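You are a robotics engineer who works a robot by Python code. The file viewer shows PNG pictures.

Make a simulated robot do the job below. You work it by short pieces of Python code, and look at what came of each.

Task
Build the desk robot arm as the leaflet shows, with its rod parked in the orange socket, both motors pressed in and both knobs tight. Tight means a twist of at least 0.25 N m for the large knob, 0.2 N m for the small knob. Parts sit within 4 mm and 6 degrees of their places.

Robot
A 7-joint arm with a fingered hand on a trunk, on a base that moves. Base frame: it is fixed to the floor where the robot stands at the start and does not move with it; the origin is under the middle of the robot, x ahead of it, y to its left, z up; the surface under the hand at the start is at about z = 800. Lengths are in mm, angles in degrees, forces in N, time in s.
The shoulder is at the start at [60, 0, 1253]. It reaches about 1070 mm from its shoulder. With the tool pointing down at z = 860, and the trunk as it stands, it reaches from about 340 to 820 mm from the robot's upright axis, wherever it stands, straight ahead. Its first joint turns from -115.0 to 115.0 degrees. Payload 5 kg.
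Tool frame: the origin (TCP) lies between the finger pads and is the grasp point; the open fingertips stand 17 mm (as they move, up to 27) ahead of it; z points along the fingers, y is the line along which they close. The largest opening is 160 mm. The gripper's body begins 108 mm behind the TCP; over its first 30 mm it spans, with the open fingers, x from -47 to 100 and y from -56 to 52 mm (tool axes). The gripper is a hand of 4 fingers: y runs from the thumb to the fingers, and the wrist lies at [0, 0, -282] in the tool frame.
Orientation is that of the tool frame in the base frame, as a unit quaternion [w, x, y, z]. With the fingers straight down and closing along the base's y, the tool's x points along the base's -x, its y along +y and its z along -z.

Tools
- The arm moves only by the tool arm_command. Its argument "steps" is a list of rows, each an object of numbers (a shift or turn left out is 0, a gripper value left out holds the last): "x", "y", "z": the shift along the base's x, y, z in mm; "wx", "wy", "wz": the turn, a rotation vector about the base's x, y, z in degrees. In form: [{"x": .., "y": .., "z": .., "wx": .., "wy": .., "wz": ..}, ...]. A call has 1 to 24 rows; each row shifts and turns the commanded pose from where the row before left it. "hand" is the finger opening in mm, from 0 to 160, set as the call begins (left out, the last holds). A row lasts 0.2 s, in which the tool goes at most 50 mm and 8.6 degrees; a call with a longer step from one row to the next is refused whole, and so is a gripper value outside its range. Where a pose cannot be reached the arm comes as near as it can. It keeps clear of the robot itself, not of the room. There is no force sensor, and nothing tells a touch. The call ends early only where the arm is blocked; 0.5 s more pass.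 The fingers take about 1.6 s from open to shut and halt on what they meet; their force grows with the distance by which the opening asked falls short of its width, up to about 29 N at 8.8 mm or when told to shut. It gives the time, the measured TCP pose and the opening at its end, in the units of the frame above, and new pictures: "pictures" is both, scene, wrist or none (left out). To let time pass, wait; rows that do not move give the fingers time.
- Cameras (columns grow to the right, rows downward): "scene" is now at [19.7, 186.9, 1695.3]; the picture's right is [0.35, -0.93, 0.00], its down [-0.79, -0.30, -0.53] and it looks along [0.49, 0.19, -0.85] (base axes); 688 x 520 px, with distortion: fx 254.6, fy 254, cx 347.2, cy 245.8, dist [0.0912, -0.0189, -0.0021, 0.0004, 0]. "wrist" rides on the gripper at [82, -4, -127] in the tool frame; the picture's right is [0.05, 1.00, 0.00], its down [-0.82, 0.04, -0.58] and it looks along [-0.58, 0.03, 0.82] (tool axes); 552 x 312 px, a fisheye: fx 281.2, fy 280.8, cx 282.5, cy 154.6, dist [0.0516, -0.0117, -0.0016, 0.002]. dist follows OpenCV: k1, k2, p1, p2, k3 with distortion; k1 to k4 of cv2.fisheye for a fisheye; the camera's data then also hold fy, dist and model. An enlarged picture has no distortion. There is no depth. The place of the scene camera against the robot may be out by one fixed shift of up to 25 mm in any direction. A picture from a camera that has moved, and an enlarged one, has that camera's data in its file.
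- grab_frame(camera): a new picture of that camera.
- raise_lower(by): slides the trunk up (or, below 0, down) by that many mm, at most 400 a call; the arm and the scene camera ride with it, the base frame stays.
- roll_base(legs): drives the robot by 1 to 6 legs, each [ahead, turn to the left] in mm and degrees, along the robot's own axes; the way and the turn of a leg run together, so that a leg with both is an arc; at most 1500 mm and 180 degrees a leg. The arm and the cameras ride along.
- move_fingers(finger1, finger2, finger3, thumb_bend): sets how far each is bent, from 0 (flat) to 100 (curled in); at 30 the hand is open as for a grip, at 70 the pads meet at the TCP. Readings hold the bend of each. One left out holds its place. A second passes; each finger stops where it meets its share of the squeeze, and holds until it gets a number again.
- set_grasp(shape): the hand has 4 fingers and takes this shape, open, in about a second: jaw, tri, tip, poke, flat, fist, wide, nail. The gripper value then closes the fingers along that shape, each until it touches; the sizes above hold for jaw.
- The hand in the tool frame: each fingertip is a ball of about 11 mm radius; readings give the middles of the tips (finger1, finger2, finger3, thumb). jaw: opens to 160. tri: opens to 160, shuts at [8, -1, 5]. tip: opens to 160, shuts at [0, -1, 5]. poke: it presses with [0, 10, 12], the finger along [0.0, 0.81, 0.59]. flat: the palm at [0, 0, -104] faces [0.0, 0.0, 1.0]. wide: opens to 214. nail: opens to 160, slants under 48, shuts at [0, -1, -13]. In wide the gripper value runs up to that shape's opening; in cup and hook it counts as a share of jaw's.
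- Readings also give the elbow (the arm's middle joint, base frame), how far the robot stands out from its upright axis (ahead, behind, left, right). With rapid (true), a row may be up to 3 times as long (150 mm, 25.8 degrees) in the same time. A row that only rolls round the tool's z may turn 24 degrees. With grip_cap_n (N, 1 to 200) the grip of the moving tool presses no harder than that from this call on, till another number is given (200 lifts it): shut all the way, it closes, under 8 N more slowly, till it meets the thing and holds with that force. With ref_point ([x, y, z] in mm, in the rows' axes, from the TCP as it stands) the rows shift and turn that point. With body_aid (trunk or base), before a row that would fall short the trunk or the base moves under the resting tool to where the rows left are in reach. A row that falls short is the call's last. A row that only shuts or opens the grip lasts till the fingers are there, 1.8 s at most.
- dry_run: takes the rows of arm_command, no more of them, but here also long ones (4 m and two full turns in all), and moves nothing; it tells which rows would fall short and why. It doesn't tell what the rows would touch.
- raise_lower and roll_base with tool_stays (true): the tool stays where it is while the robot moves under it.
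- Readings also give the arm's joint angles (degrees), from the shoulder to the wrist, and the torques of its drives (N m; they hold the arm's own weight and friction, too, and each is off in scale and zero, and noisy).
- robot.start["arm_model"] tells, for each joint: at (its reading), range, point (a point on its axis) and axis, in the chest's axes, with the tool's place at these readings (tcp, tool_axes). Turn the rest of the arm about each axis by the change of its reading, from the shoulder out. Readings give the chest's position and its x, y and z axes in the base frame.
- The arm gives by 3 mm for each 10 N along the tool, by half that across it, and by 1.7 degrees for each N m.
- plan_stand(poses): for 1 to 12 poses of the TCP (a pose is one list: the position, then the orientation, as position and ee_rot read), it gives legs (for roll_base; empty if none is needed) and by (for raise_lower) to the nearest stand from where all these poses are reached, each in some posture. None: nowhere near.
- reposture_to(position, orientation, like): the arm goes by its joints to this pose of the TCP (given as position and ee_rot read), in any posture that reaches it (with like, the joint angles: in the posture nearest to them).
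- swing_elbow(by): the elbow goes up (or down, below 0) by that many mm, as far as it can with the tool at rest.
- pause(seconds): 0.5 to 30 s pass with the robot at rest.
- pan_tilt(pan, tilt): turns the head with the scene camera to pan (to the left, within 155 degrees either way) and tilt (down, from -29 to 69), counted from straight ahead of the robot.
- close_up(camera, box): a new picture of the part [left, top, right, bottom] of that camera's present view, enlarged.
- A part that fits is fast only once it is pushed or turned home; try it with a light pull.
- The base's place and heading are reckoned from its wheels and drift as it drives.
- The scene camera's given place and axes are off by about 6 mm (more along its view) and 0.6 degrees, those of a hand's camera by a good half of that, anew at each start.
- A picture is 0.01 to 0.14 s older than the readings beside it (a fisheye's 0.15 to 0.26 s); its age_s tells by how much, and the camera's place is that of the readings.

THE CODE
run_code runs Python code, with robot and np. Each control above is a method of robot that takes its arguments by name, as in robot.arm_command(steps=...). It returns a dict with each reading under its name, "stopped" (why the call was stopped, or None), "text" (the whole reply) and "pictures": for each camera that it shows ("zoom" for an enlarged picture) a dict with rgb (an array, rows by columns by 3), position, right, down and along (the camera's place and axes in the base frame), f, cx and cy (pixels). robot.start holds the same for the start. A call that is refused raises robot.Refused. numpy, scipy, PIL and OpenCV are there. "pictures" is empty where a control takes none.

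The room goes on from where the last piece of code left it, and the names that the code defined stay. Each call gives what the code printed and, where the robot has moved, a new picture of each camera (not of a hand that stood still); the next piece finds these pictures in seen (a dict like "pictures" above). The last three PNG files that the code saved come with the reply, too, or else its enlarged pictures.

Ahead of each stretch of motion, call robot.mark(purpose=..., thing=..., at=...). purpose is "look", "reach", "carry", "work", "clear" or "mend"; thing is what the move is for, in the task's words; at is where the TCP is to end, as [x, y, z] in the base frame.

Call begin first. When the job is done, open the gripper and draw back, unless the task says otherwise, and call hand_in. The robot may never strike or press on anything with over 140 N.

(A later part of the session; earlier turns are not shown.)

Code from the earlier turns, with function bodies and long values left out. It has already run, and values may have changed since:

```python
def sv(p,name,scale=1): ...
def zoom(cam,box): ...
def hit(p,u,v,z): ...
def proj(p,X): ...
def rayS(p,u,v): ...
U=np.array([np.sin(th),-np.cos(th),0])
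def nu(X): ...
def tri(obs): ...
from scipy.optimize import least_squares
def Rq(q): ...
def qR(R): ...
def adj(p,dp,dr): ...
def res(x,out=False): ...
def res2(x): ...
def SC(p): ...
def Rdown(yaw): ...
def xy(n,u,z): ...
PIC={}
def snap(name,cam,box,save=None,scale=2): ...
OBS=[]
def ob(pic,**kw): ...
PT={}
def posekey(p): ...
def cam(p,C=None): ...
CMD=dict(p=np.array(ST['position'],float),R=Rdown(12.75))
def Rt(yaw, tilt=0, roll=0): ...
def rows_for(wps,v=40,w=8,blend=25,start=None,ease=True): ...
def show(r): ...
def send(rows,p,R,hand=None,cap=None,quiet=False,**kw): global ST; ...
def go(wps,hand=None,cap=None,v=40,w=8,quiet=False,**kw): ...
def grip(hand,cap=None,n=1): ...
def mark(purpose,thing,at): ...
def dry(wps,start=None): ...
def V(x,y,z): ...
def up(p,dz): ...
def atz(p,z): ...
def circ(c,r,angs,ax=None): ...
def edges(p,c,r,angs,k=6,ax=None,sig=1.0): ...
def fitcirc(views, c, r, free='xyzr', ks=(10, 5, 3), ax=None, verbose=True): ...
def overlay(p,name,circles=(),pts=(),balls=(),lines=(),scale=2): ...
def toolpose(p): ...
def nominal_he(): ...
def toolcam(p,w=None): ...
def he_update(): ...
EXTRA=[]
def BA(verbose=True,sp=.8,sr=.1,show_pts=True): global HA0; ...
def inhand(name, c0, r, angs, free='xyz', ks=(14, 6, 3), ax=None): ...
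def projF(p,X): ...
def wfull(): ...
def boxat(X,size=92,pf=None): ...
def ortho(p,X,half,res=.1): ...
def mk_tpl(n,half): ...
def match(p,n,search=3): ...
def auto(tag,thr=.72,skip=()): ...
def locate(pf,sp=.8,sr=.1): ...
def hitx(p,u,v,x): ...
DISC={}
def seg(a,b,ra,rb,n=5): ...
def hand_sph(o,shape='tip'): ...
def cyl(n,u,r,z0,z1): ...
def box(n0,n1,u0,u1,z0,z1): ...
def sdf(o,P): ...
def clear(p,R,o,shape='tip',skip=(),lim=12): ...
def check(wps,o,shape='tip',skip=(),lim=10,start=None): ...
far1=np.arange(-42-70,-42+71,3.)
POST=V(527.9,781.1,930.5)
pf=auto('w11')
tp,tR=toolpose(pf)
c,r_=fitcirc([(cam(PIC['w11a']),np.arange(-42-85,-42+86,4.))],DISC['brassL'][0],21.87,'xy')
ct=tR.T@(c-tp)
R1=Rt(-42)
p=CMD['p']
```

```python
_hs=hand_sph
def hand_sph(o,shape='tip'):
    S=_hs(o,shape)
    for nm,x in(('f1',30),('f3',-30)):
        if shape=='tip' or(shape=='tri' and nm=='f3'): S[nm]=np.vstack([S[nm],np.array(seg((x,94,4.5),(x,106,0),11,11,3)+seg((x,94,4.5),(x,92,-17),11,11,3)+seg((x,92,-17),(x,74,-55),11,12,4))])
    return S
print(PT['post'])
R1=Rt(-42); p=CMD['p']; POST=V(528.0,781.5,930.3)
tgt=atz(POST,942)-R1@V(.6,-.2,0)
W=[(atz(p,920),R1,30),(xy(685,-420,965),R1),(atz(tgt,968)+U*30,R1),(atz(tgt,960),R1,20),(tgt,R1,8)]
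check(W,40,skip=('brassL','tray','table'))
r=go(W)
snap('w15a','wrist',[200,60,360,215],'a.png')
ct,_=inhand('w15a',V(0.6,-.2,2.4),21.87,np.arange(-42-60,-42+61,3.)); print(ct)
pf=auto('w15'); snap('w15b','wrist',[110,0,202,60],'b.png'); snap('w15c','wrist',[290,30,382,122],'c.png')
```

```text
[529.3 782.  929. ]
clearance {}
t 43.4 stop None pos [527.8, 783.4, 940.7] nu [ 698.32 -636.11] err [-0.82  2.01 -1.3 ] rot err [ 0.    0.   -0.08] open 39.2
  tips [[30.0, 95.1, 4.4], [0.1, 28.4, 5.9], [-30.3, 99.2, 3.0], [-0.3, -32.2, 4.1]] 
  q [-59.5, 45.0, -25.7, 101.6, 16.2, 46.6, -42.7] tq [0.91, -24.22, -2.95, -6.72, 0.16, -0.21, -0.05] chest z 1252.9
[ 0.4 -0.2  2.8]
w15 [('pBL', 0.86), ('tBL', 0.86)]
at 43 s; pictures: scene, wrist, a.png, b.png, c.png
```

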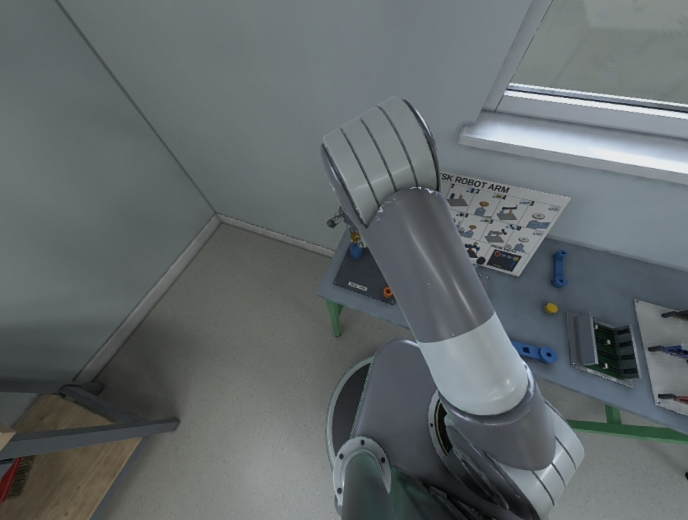

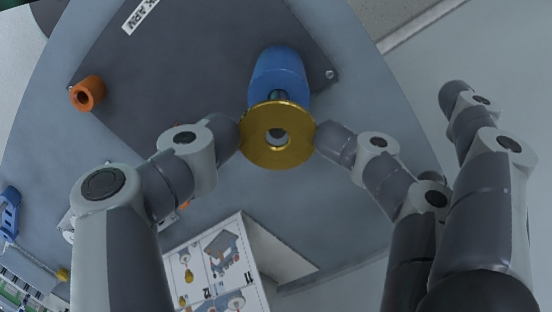

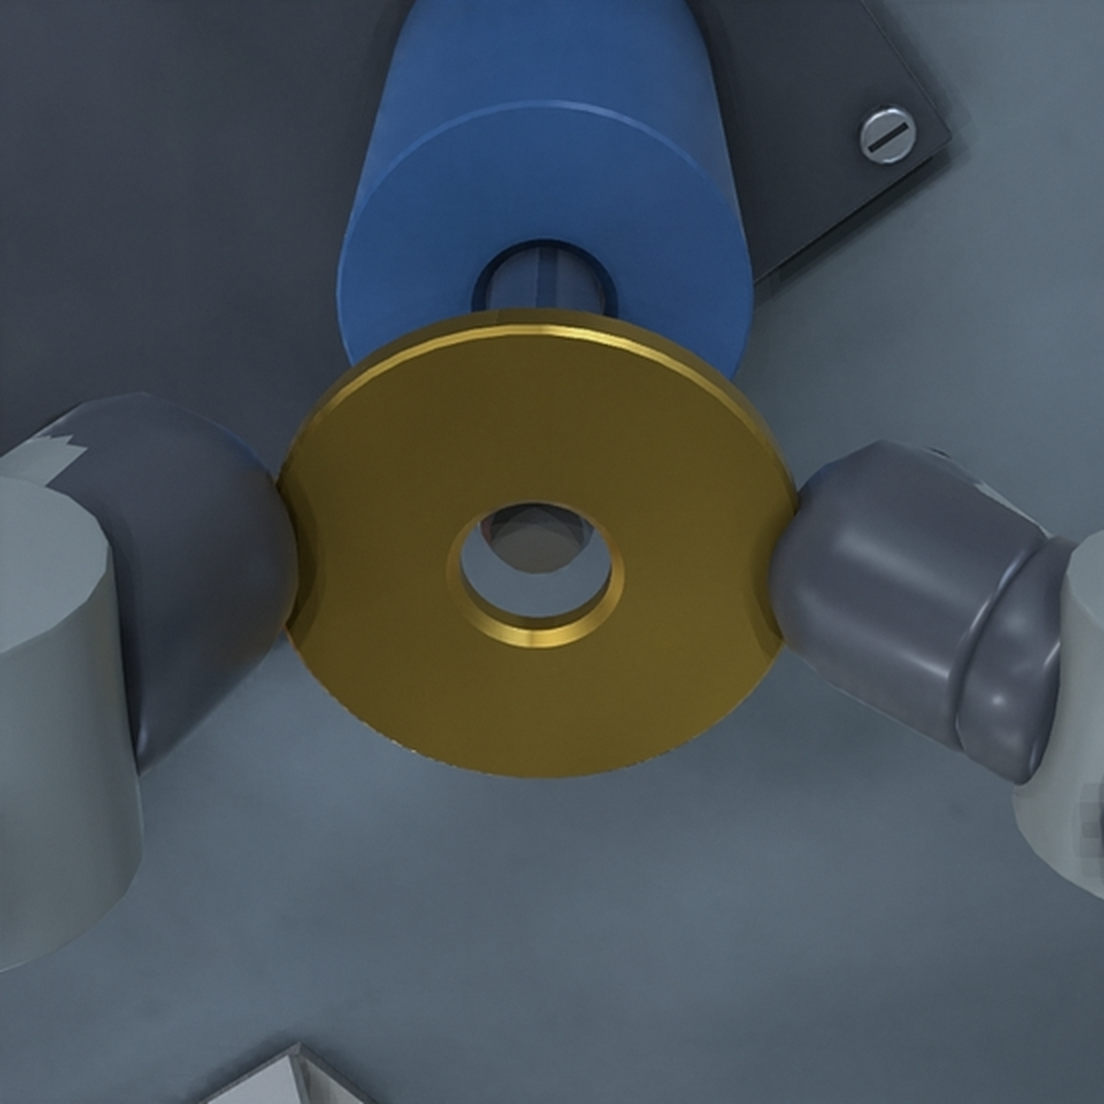

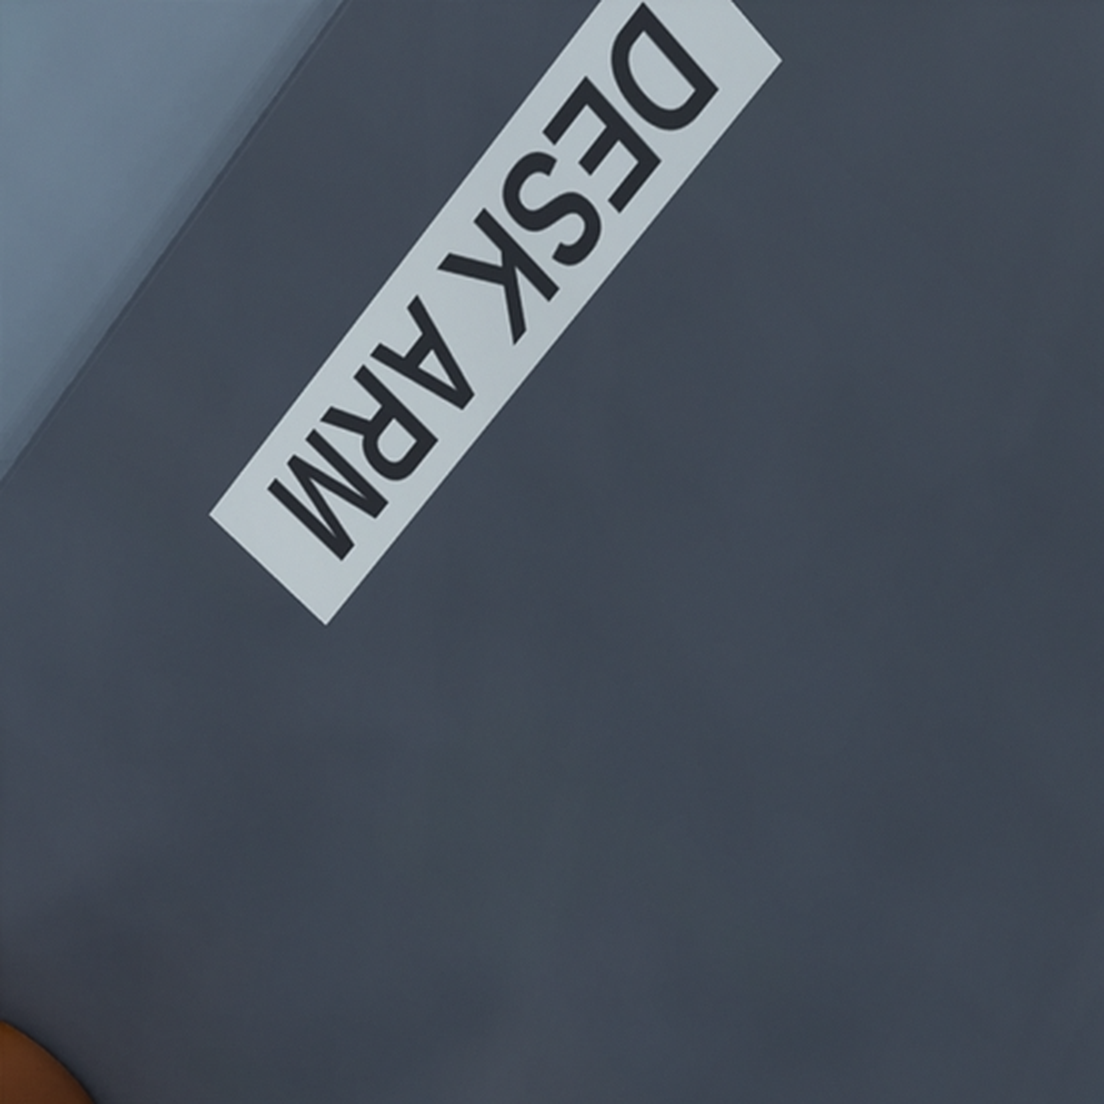

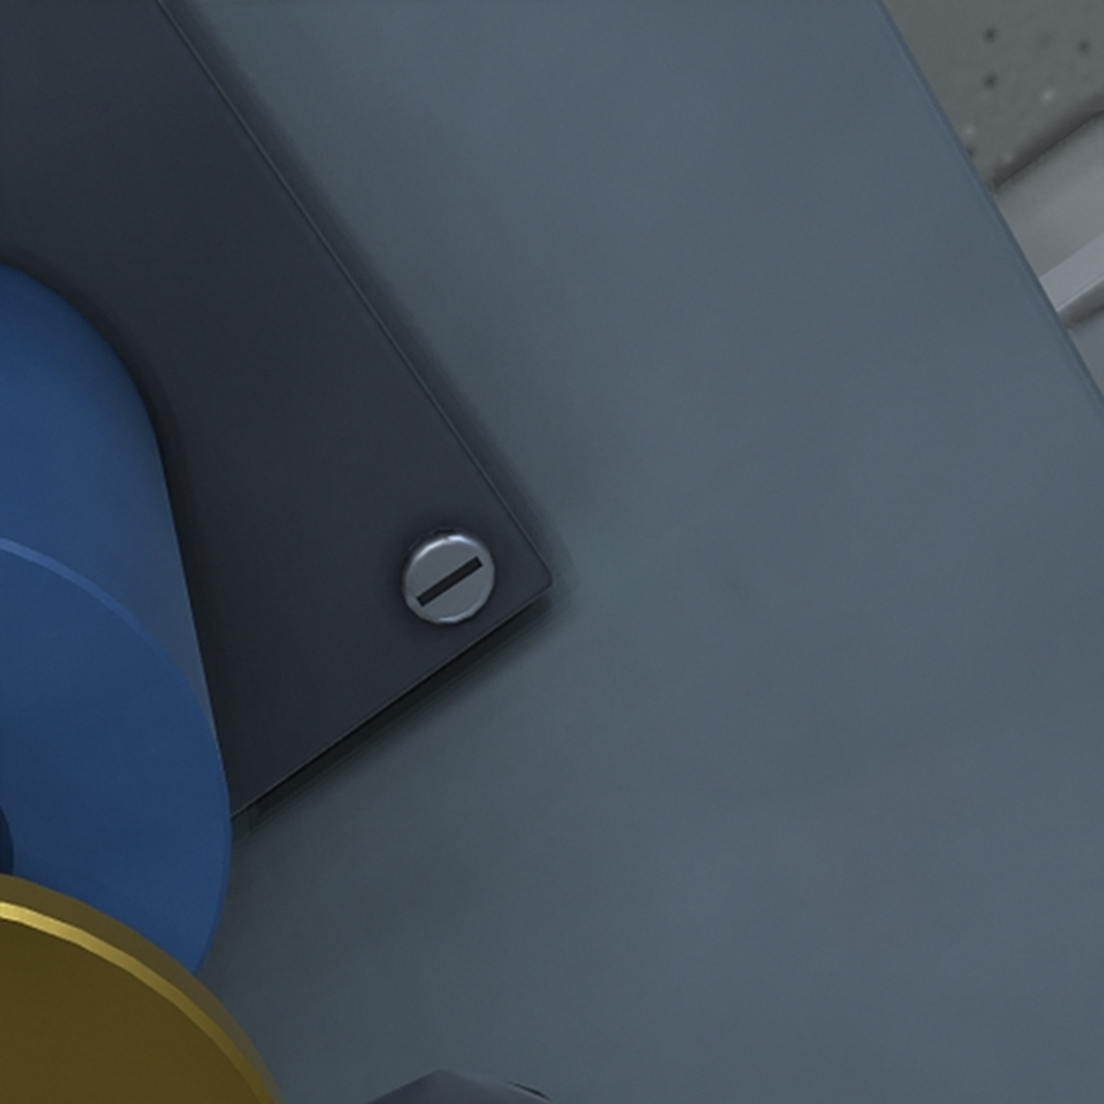

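```python
ob('s1a',lTL=(375,719),lTR=(591,792),lBR=(579,828),lBL=(362,752)); ob('w15b',lTR=(326,625),lBR=(209,515),lTL=(782,60))
ob('w10c',lTR=(403,428),lBR=(372,400),lTL=(524,279),lBL=(495,243)); ob('w1b',lBR=(630,28),lTR=(604,83),lBL=(855,42),lTL=(829,96))
OBS[:]=[o for o in OBS if o[0]!='w15_pBL']; ob('w15c',pBL=(449,580)); ob('w15a',post=(539,535))
EXTRA.append(lambda P:(np.array([P[n][2] for n in('lTL','lTR','lBL','lBR')])-np.mean([P[n][2] for n in('lTL','lTR','lBL','lBR')]))/.2)
BA()
tp,tR=toolpose(pf); ct,_=inhand('w15a',V(0.6,-.2,2.4),21.87,np.arange(-42-60,-42+61,3.)); print(ct,tp-CMD['p'])
print('washer - post',tp+tR@ct-PT['post'])
ch,rh=fitcirc([(cam(PIC['w15a']),np.arange(-42-80,-42+81,4.))],tp+tR@ct+V(0,0,.4),7.3,'xyr',ks=(6,3)); print('hole - post',ch-PT['post'])
ctop,_=fitcirc([(cam(PIC['w10a']),np.r_[np.arange(-42-100,-42-25,4.),np.arange(-42+25,-42+100,4.)])],atz(PT['post'],884),21.85,'xyz')
overlay(cam(PIC['w15a']),'a.png',[(tp+tR@ct,21.87),(ch,rh),(PT['post'],3.7),(ctop,21.85)])
```

```text
cost 76.5 n 241
s [-14.84  -2.16   3.5   -0.92  -0.44   0.56] w [ 2.28  0.51  5.48 -0.05 -0.07  0.37] +- [0.5  0.51 1.16 0.09 0.08 0.09]
scene [  19.7  186.9 1695.3] [-1.66 -0.85  0.38 -0.01  0.03 -0.03]
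scene [ 111.2  518.  1695.3] [ 1.28  1.33 -0.39  0.02  0.    0.03]
wrist [ 439.1 -100.9 1270.9] [-0.17  0.17 -0.13  0.08  0.13 -0.05]
wrist [ 447.6  757.6 1129.2] [ 0.12  0.35  1.16  0.13 -0.04 -0.04]
wrist [ 447.9  758.3 1004.6] [ 0.2   0.1  -0.27 -0.02 -0.04  0.06]
wrist [ 454.3  820.3 1068.1] [-0.13 -1.23 -1.26 -0.05 -0.03  0.05]
wrist [ 455.5  818.7 1069. ] [-1.44 -0.79  0.77 -0.02 -0.05 -0.01]
wrist [ 472.9  690.3 1148.6] [ 0.16  1.73 -0.75 -0.28  0.1   0.12]
wrist [501.  541.8 978.2] [ 0.99 -0.36  0.49 -0.03  0.01 -0.05]
wrist [503.5 542.7 986.9] [ 0.16 -0.17 -0.14 -0.01 -0.04 -0.07]
wrist [569.7 754.6 995. ] [-0.14  0.81  0.14  0.01 -0.    0.01]
wrist [573.1 755.6 995. ] [ 0.05  0.26  0.2   0.01 -0.    0.  ]
wrist [ 584.6  329.7 1272.1] [-0.75 -1.09 -0.92  0.04  0.03 -0.06]
  resid w1b post [-0.15  4.01]
tFL [542.5 529.1 810.2] [ 652.4 -385.5]
tBL [653.  554.3 810.2] [ 765.7 -383.9]
peg1 [577.  506.3 823.6] [ 680.5 -355.3]
peg2 [589.8 451.  823.3] [ 679.9 -298.5]
m1 [637.4 520.1 853.6] [ 742.5 -354.4]
m2 [650.8 461.8 853.7] [ 741.6 -294.5]
pBR [602.7 609.6 815.4] [ 729.9 -449.5]
pFR [436.3 571.4 815.3] [ 559.2 -451.8]
pFL [388.  783.7 815.2] [ 562.5 -669.5]
pBL [554.1 821.7 815.3] [ 732.9 -667.1]
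colh [655.1 779.2 873.1] [ 821.  -601.9]
post [529.7 782.2 928.7] [ 699.9 -634.5]
sock [452.6 601.  840.7] [ 582.1 -476.7]
hub [542.8 113.9 831.9] [554.3  17.9]
pin [489.6 264.  873.4] [ 538.2 -140.6]
tFR [594.5 301.3 810. ] [ 649.  -151.9]
tBR [705.3 326.7 810.1] [ 762.6 -150.3]
peg3 [602.5 394.4 824.4] [ 678.7 -240.5]
peg4 [616.4 334.1 824. ] [ 678.  -178.6]
rod [665.6 396.3 952.4] [ 740.5 -227.4]
yk [704.9 132.4 823.5] [716.2  38.3]
fa1 [818.3 129.2 829.5] [825.7  68.3]
fa2 [929.4 150.3 838.2] [938.6  74.1]
red [729.8 857.5 823.8] [ 912.1 -660.3]
cr1 [533.5 661.1 895.6] [ 674.9 -515.9]
cr3 [577.9 671.3 896.5] [ 720.4 -515.3]
cr4 [580.4 660.1 897.3] [ 720.2 -503.9]
lTL [417.  741.4 813.7] [ 580.7 -621.5]
lTR [432.5 673.2 813.6] [ 579.7 -551.6]
lBR [420.9 670.4 813.5] [ 567.7 -551.6]
lBL [405.7 738.7 813.5] [ 569.1 -621.6]
[ 0.  -0.3  3.3] [-0.4  1.9 -2. ]
washer - post [-1.6  0.8  7.9]
circle [528.39, 782.65, 937.03] nu [698.72, -635.24] r 7.24 med res 0.08 n 41
hole - post [-1.3  0.5  8.3]
circle [529.67, 782.06, 882.72] nu [699.82, -634.36] r 21.85 med res 0.11 n 38
at 43 s; pictures: a.png
```

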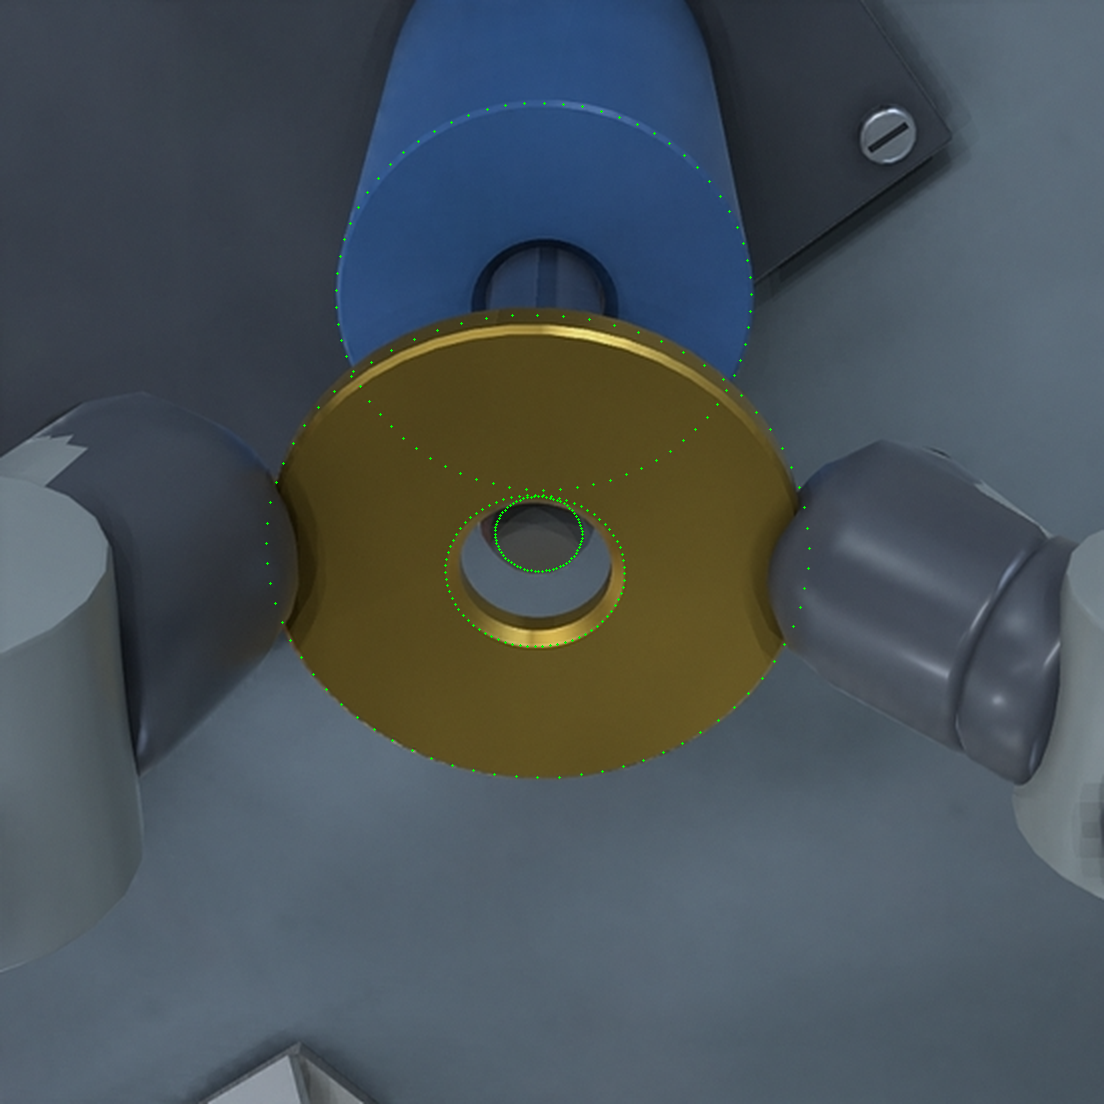

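```python
R1=Rt(-42); p=CMD['p']+V(1.2,-.5,0)
r=go([(atz(p,938),R1,4),(atz(p,920),R1,4)])
snap('w16a','wrist',[200,60,360,215],'a.png')
print(inhand('w16a',V(0,-.3,3.3),21.87,np.arange(-42-60,-42+61,3.)))
```

```text
t 45.0 stop None pos [532.3, 784.6, 924.9] nu [ 702.98 -636.21] err [2.48 3.71 4.9 ] rot err [ 0.    0.   -0.19] open 30.1
  tips [[30.0, 95.1, 4.4], [0.1, 23.6, 5.2], [-30.3, 93.9, 3.9], [-0.6, -20.9, 0.8]] 
  q [-58.5, 46.9, -24.7, 100.7, 17.1, 45.3, -42.9] tq [1.79, -16.14, -2.04, -2.15, -0.62, 0.51, -0.09] chest z 1253.0
(array([-38.8,   1.9,  56.3]), np.float64(21.87))
at 45 s; pictures: scene, wrist, a.png
```

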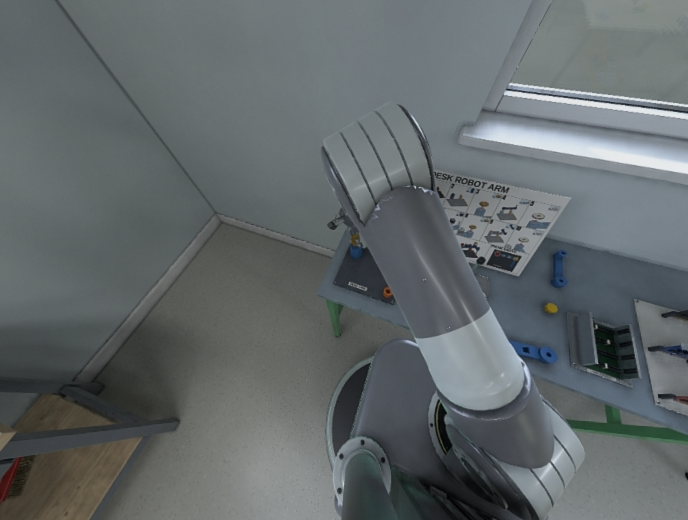

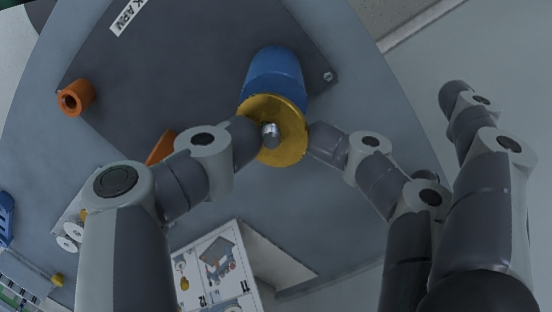

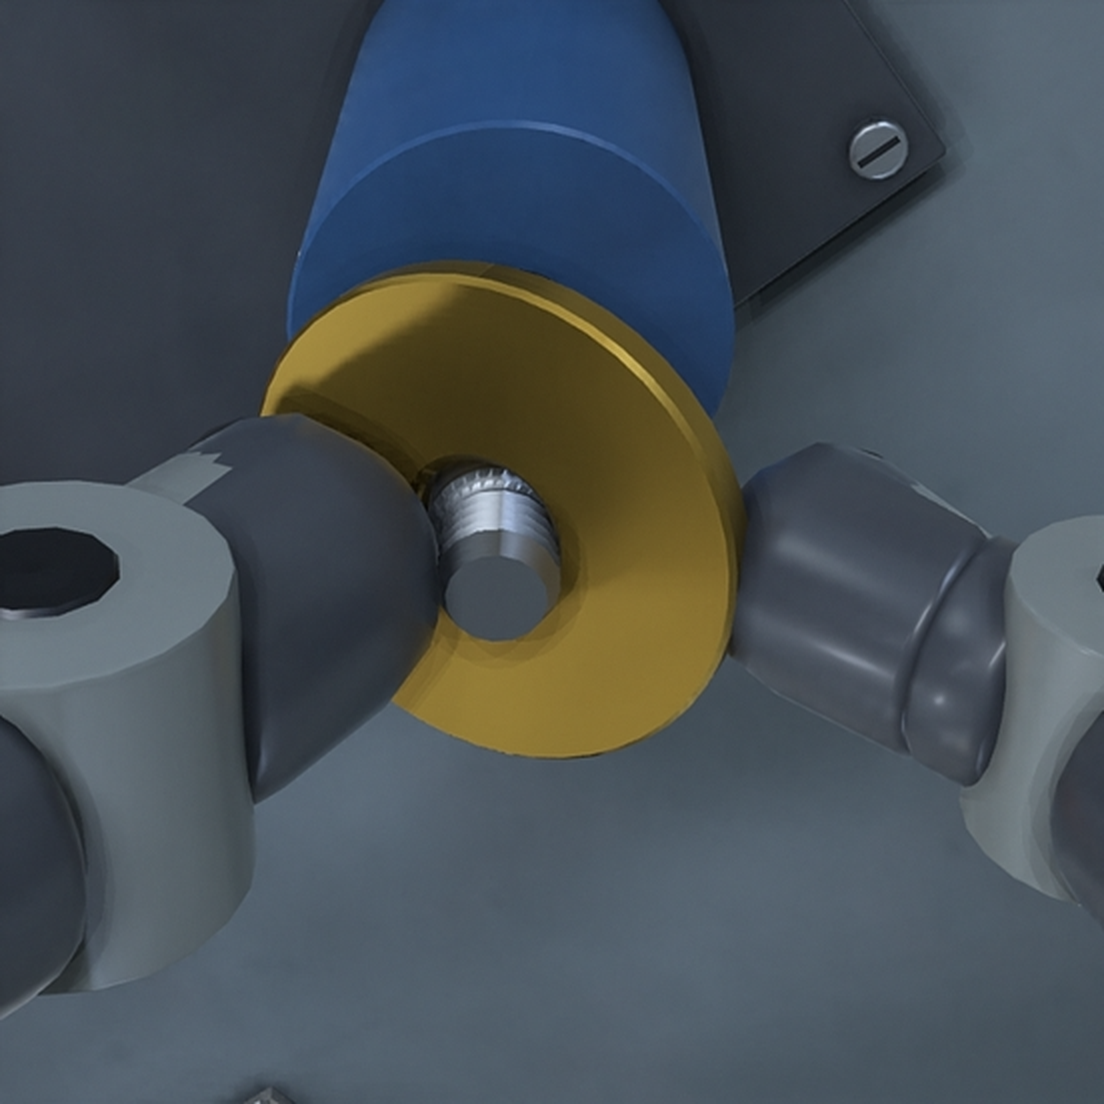

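```python
R1=Rt(-42); p=CMD['p']
mark('mend','large brass washer',atz(p,925))
r=go([(atz(p,925),R1,5)],hand=58,quiet=True)
r=grip(None,n=2)
snap('w17a','wrist',[200,60,360,215],'a.png')
```

```text
t 46.3 stop None pos [530.0, 783.0, 923.5] nu [ 700.37 -635.2 ] err [ 0.18  2.11 -1.5 ] rot err [ 0.    0.   -0.19] open 57.2
  tips [[30.0, 124.5, -14.9], [0.1, 40.1, 5.9], [-29.3, 125.0, -15.6], [0.5, -41.2, 4.1]] 
  q [-58.5, 46.6, -24.5, 101.3, 17.3, 44.7, -42.8] tq [-0.09, -24.08, -2.92, -6.71, 0.04, -0.07, -0.01] chest z 1252.8
at 46 s; pictures: scene, wrist, a.png
```

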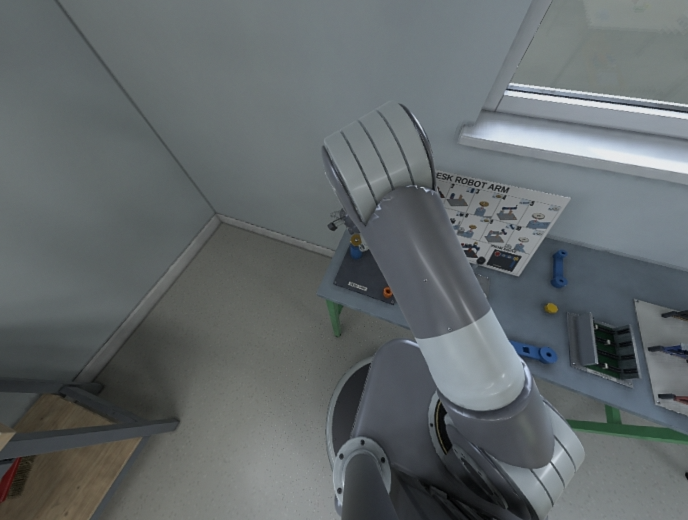

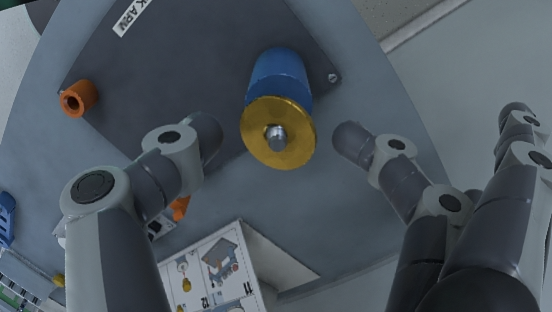

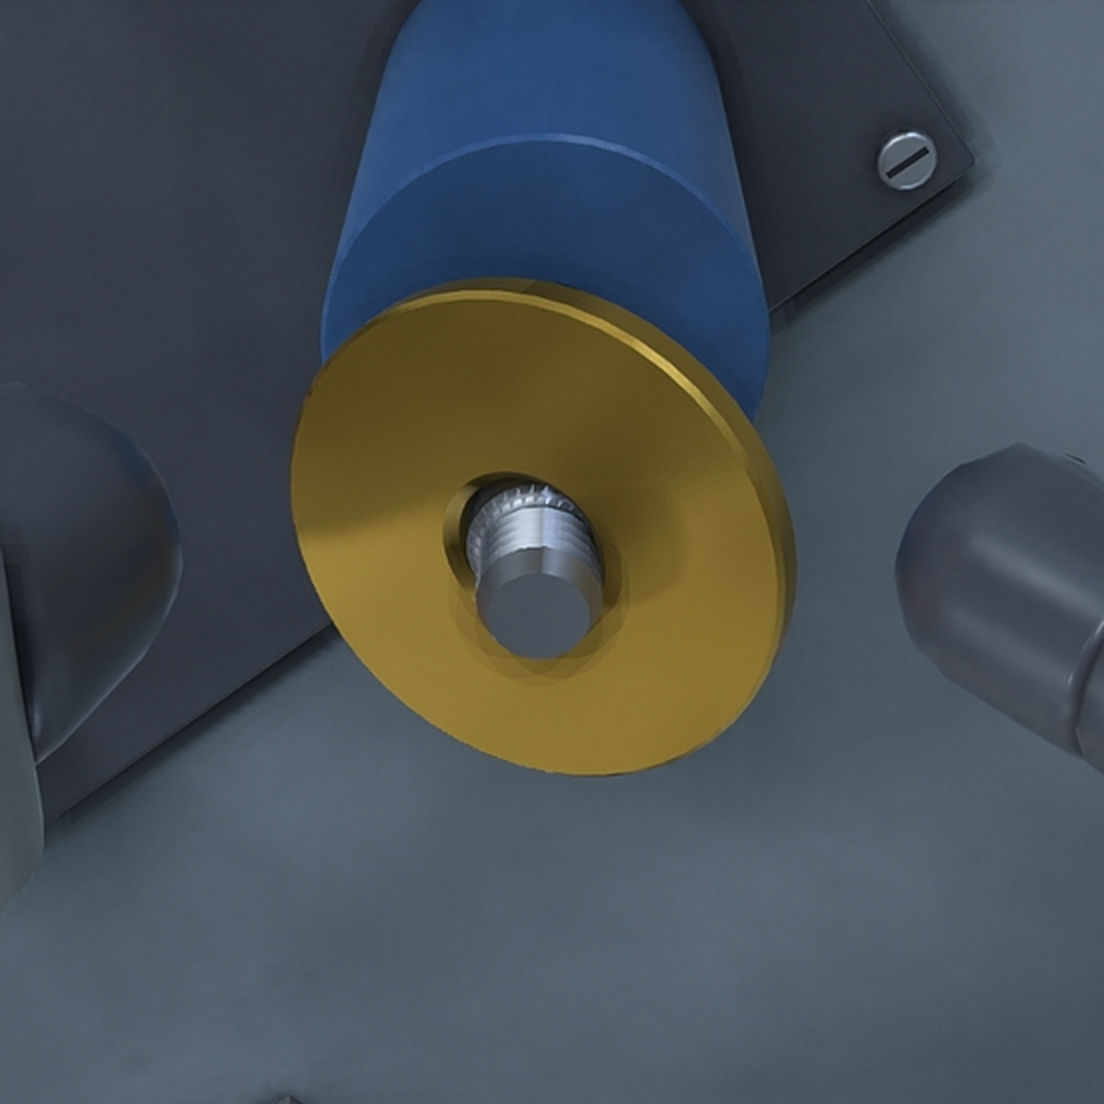

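```python
pf=auto('w17'); OBS[:]=[o for o in OBS if o[0]!='w17_pBL']; ob('w17a',pBL=(907,161),post=(539,616))
for n in('lTL','lTR','lBL','lBR'): mk_tpl(n,4)
mk_tpl('pBL',4.2); pf=auto('w17x',skip=('pBL','tBL'))
tp,tR=locate(pf); p17=cam(PIC['w17a'])
def fit_tilt(p,pts,c0,r,ax0=(0,0)):
    def f(x):
        ax=V(x[3],x[4],1); P=proj(p,circ(x[:3],r,np.arange(0,360,.25),ax)); return [np.min(np.linalg.norm(P-np.array(q),axis=1)) for q in pts]
    s=least_squares(f,np.r_[c0,ax0],diff_step=None,x_scale=[1,1,1,.05,.05],method='trf',jac='3-point'); ax=V(s.x[3],s.x[4],1); return s.x[:3],ax/np.linalg.norm(ax),s.fun
pts=np.array([(291,490),(305,395),(350,335),(420,298),(480,292),(560,303),(650,352),(720,425),(770,520),(783,600),(760,690),(700,752),(600,775),(500,757),(400,700),(330,618)])/2
d0=tR@V(0,-.35,0)
c,ax,e=fit_tilt(p17,pts,up(PT['post'],-9),21.87,d0[:2]); print(c-PT['post'],'tool',tR.T@(c-tp),'axis tool',(tR.T@ax).round(3).tolist(),'tilt',np.degrees(np.arccos(ax[2])),e)
overlay(p17,'a.png',[(c,21.87,ax),(c-ax*1.2,6.2,ax),(up(PT['post'],-10),6)])
q=snap('w17b','wrist',[240,100,315,175]); overlay(cam(q),'b.png',[(up(PT['post'],-10),6),(up(PT['post'],-3),5),(PT['post'],3.8)])
overlay(cam(PIC['w7b']),'c.png',[(up(PT['post'],-11),6),(up(PT['post'],-9.5),5),(up(PT['post'],-3),5),(PT['post'],3.8)])
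```

```text
w17 [('pBL', 0.86), ('tBL', 0.85)]
w17x [('lTR', 1.0), ('lBR', 1.0)]
locate [-0.25, 0.72, 0.41, -0.05, -0.09, -0.06] rms 0.64 tool [530.1 782.1 924.2] tool-cmd [ 0.3  1.2 -0.8] rot [-0.08, -0.04, -0.08]
[-1.4 -0.7 -7.9] tool [ 1.3 -1.4  3.3] axis tool [-0.004, -0.415, -0.91] tilt 24.479884392401196 [0.6 0.1 0.3 0.  0.5 1.2 0.4 1.  0.6 0.1 0.6 0.8 1.2 0.8 0.9 1.1]
at 46 s; pictures: a.png, b.png, c.png
```

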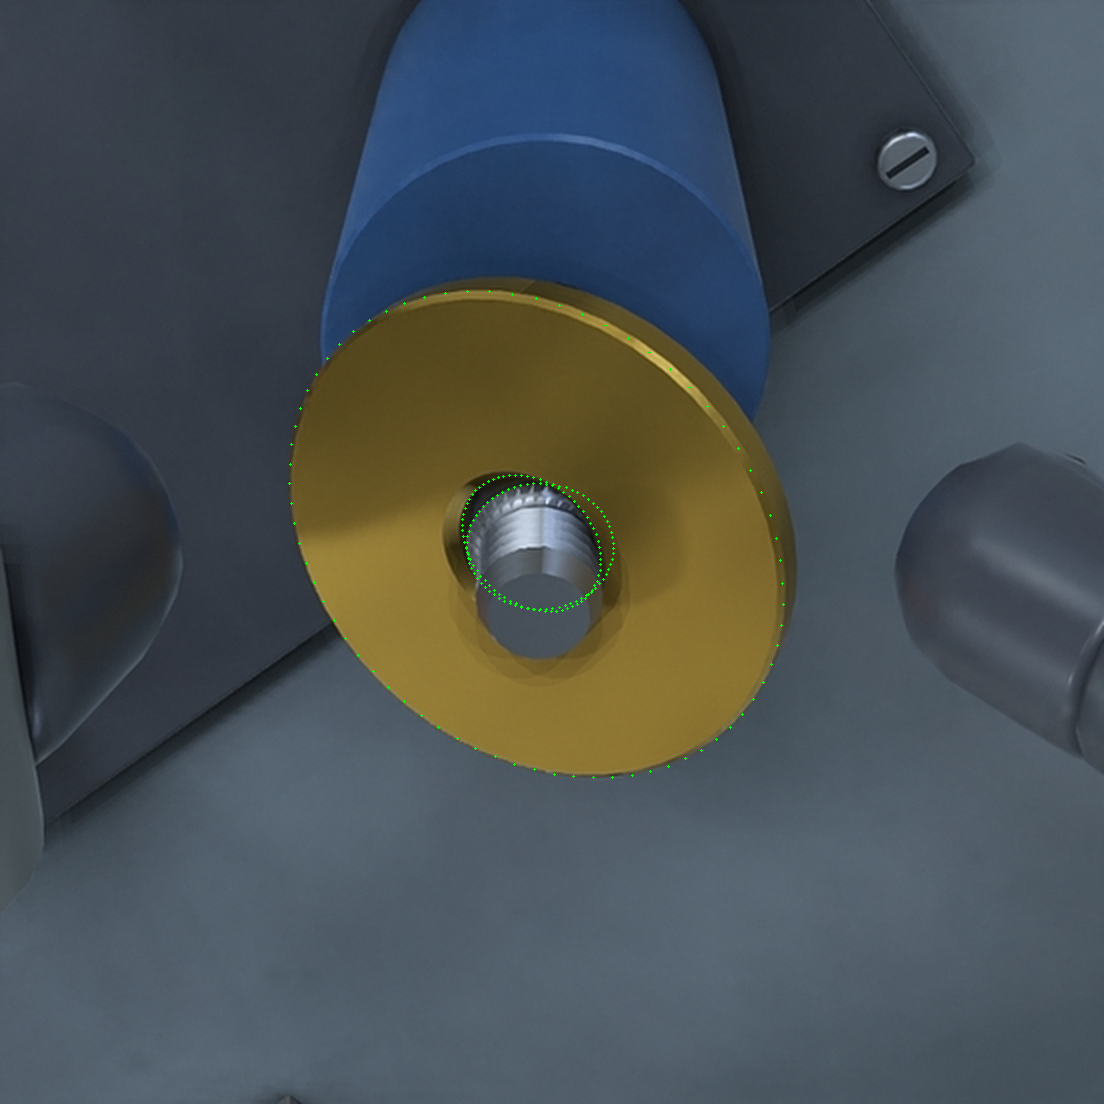

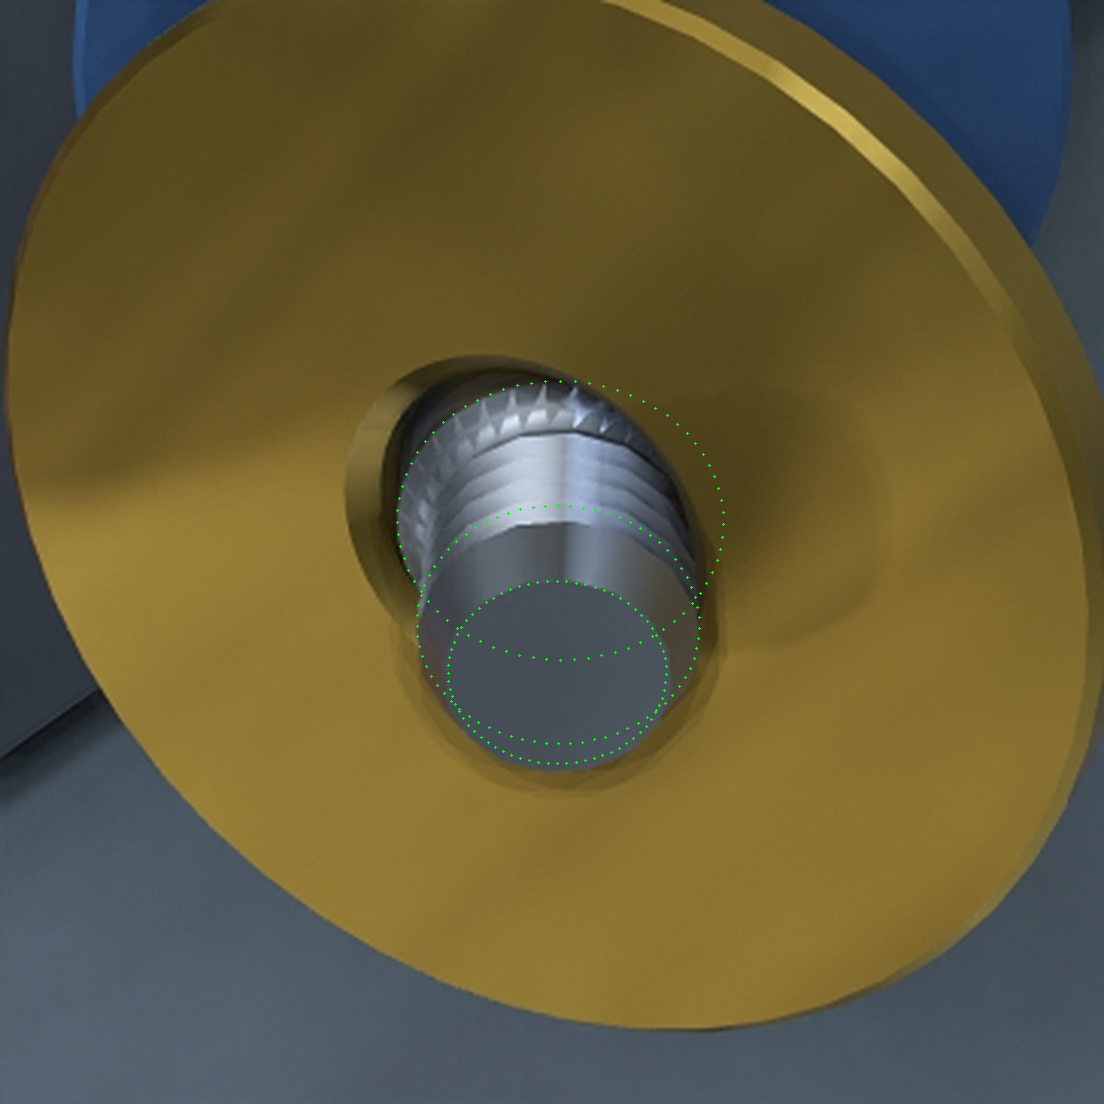

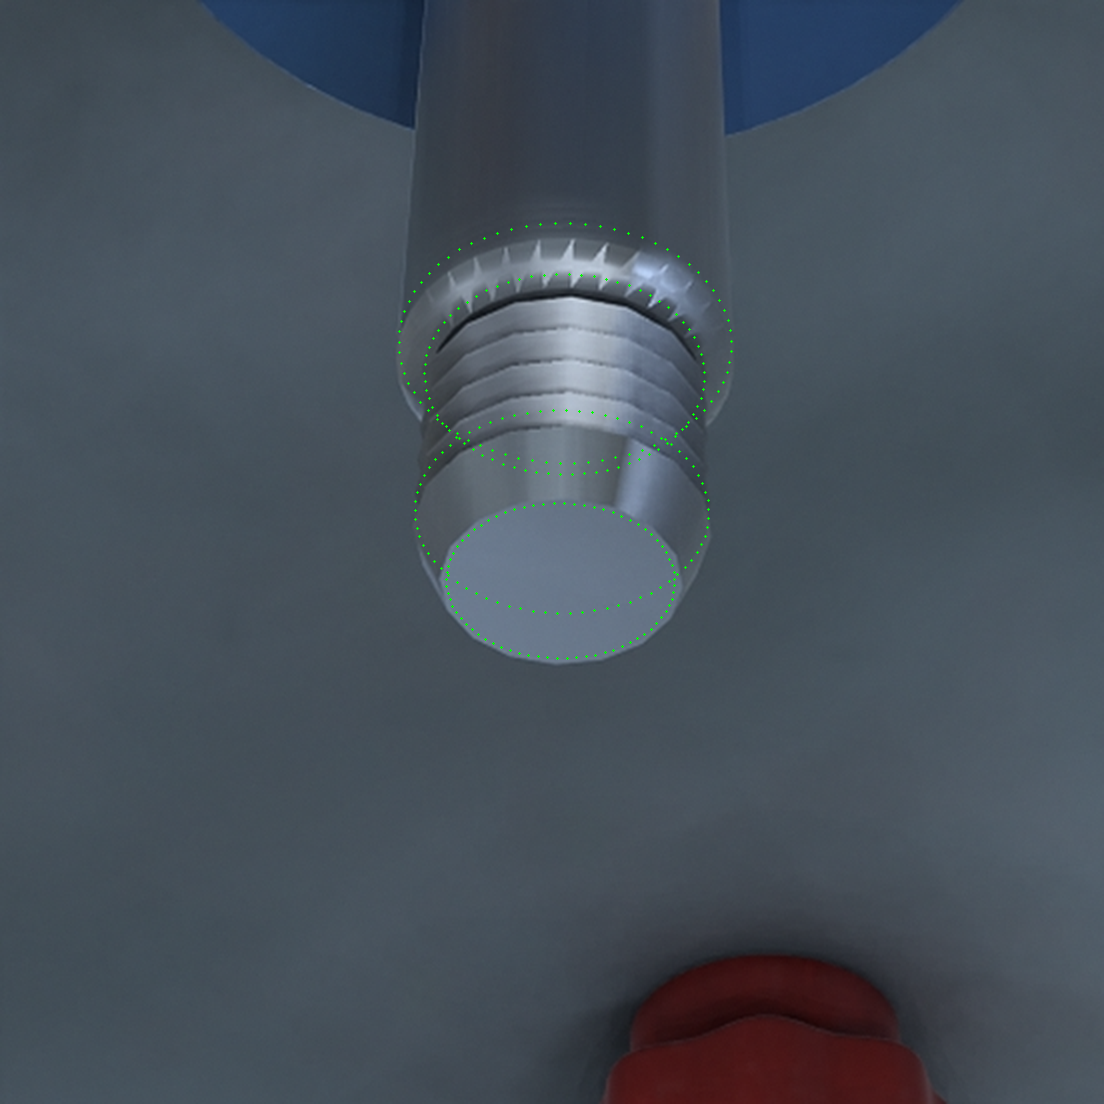

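```python
R1=Rt(-42); p=CMD['p']
mark('mend','large brass washer',p+R1@V(0,9.3,5.5))
r=go([(p+R1@V(.4,3,15.5),R1,8),(p+R1@V(.4,9.6,15.5),R1,3.5),(p+R1@V(.4,9.3,5.5),R1,2.5)])
snap('w18a','wrist',[200,60,360,215],'a.png')
```

```text
t 48.4 stop None pos [534.6, 790.4, 917.0] nu [ 706.59 -641.3 ] err [ 0.72  1.13 -2.5 ] rot err [ 0.11 -0.03 -0.19] open 59.3
  tips [[30.0, 124.5, -14.9], [0.1, 40.1, 5.9], [-29.3, 125.0, -15.6], [0.1, -42.3, 4.1]] 
  q [-58.0, 48.1, -24.0, 99.2, 17.0, 45.3, -42.4] tq [-0.15, -24.39, -2.86, -7.08, 0.04, -0.13, 0.02] chest z 1252.8
at 48 s; pictures: scene, wrist, a.png
```

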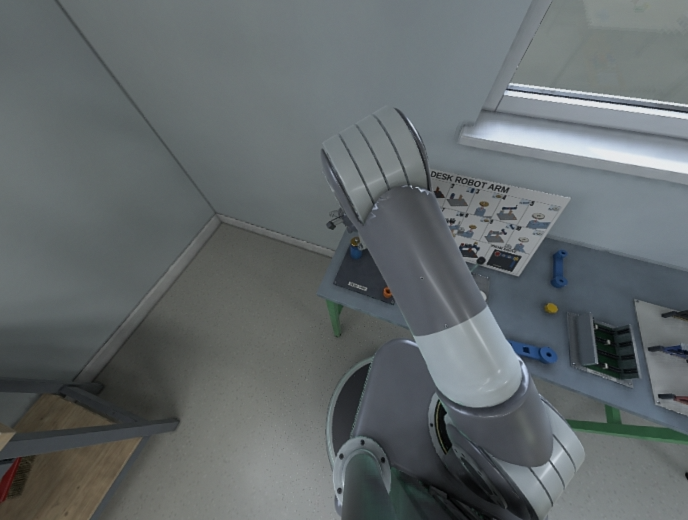

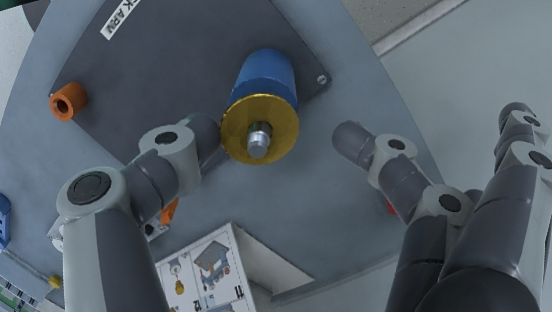

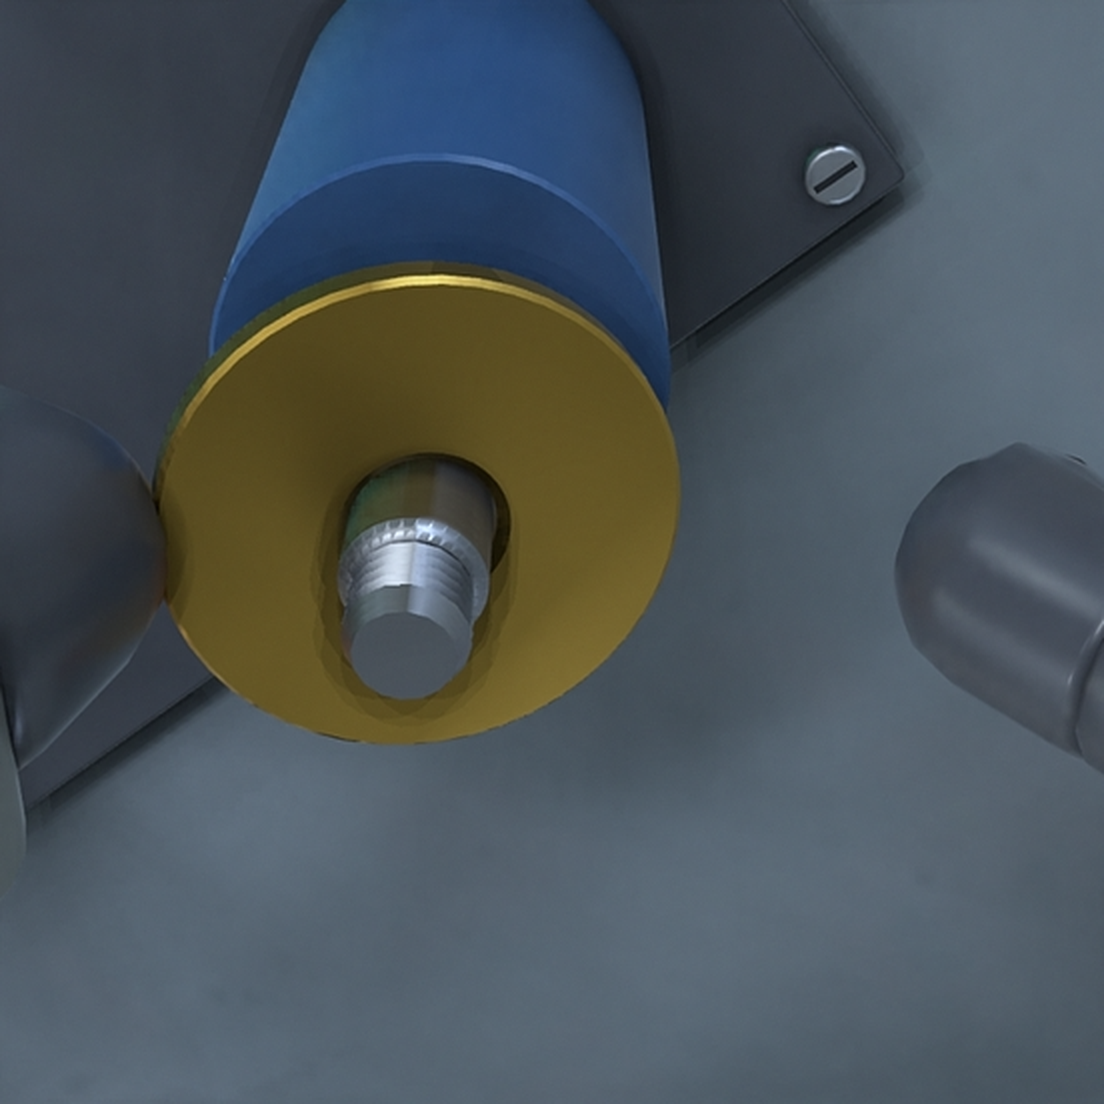

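```python
R1=Rt(-42); p=CMD['p']+R1@V(0,-9,0)
mark('clear','large brass washer',atz(p,962))
r=go([(p,R1,5),(atz(p,962),R1,20)],hand=66)
snap('w19a','wrist',[205,20,355,170],'a.png')
pf=auto('w19'); tp,tR=locate(pf)
c,_=fitcirc([(cam(PIC['w19a']),np.r_[np.arange(-42-100,-42-25,4.),np.arange(-42+25,-42+100,4.)])],atz(PT['post'],886),21.87,'xyz')
```

```text
t 49.7 stop None pos [530.1, 784.7, 961.2] nu [ 700.87 -636.83] err [ 0.49  3.35 -0.8 ] rot err [ 0.08 -0.14 -0.19] open 66.3
  tips [[30.0, 124.5, -14.9], [-0.2, 43.2, 5.4], [-29.3, 125.0, -15.6], [0.1, -45.8, 4.1]] 
  q [-60.3, 43.1, -26.8, 101.6, 14.7, 48.8, -42.7] tq [0.38, -22.99, -3.06, -6.92, -0.01, -0.07, 0.02] chest z 1254.0
w19 [('pBL', 0.99), ('tFL', 0.87), ('tBL', 0.88), ('m1', 0.87), ('lTR', 1.0), ('lBR', 1.0)]
locate [-0.82, -0.41, 0.47, 0.03, 0.01, -0.12] rms 0.9 tool [529.2 784.2 960.7] tool-cmd [-0.4  2.9 -1.3] rot [-0.09, -0.02, -0.09]
circle [529.39, 782.71, 886.89] nu [699.71, -635.06] r 21.87 med res 0.10 n 38
at 50 s; pictures: scene, wrist, a.png
```

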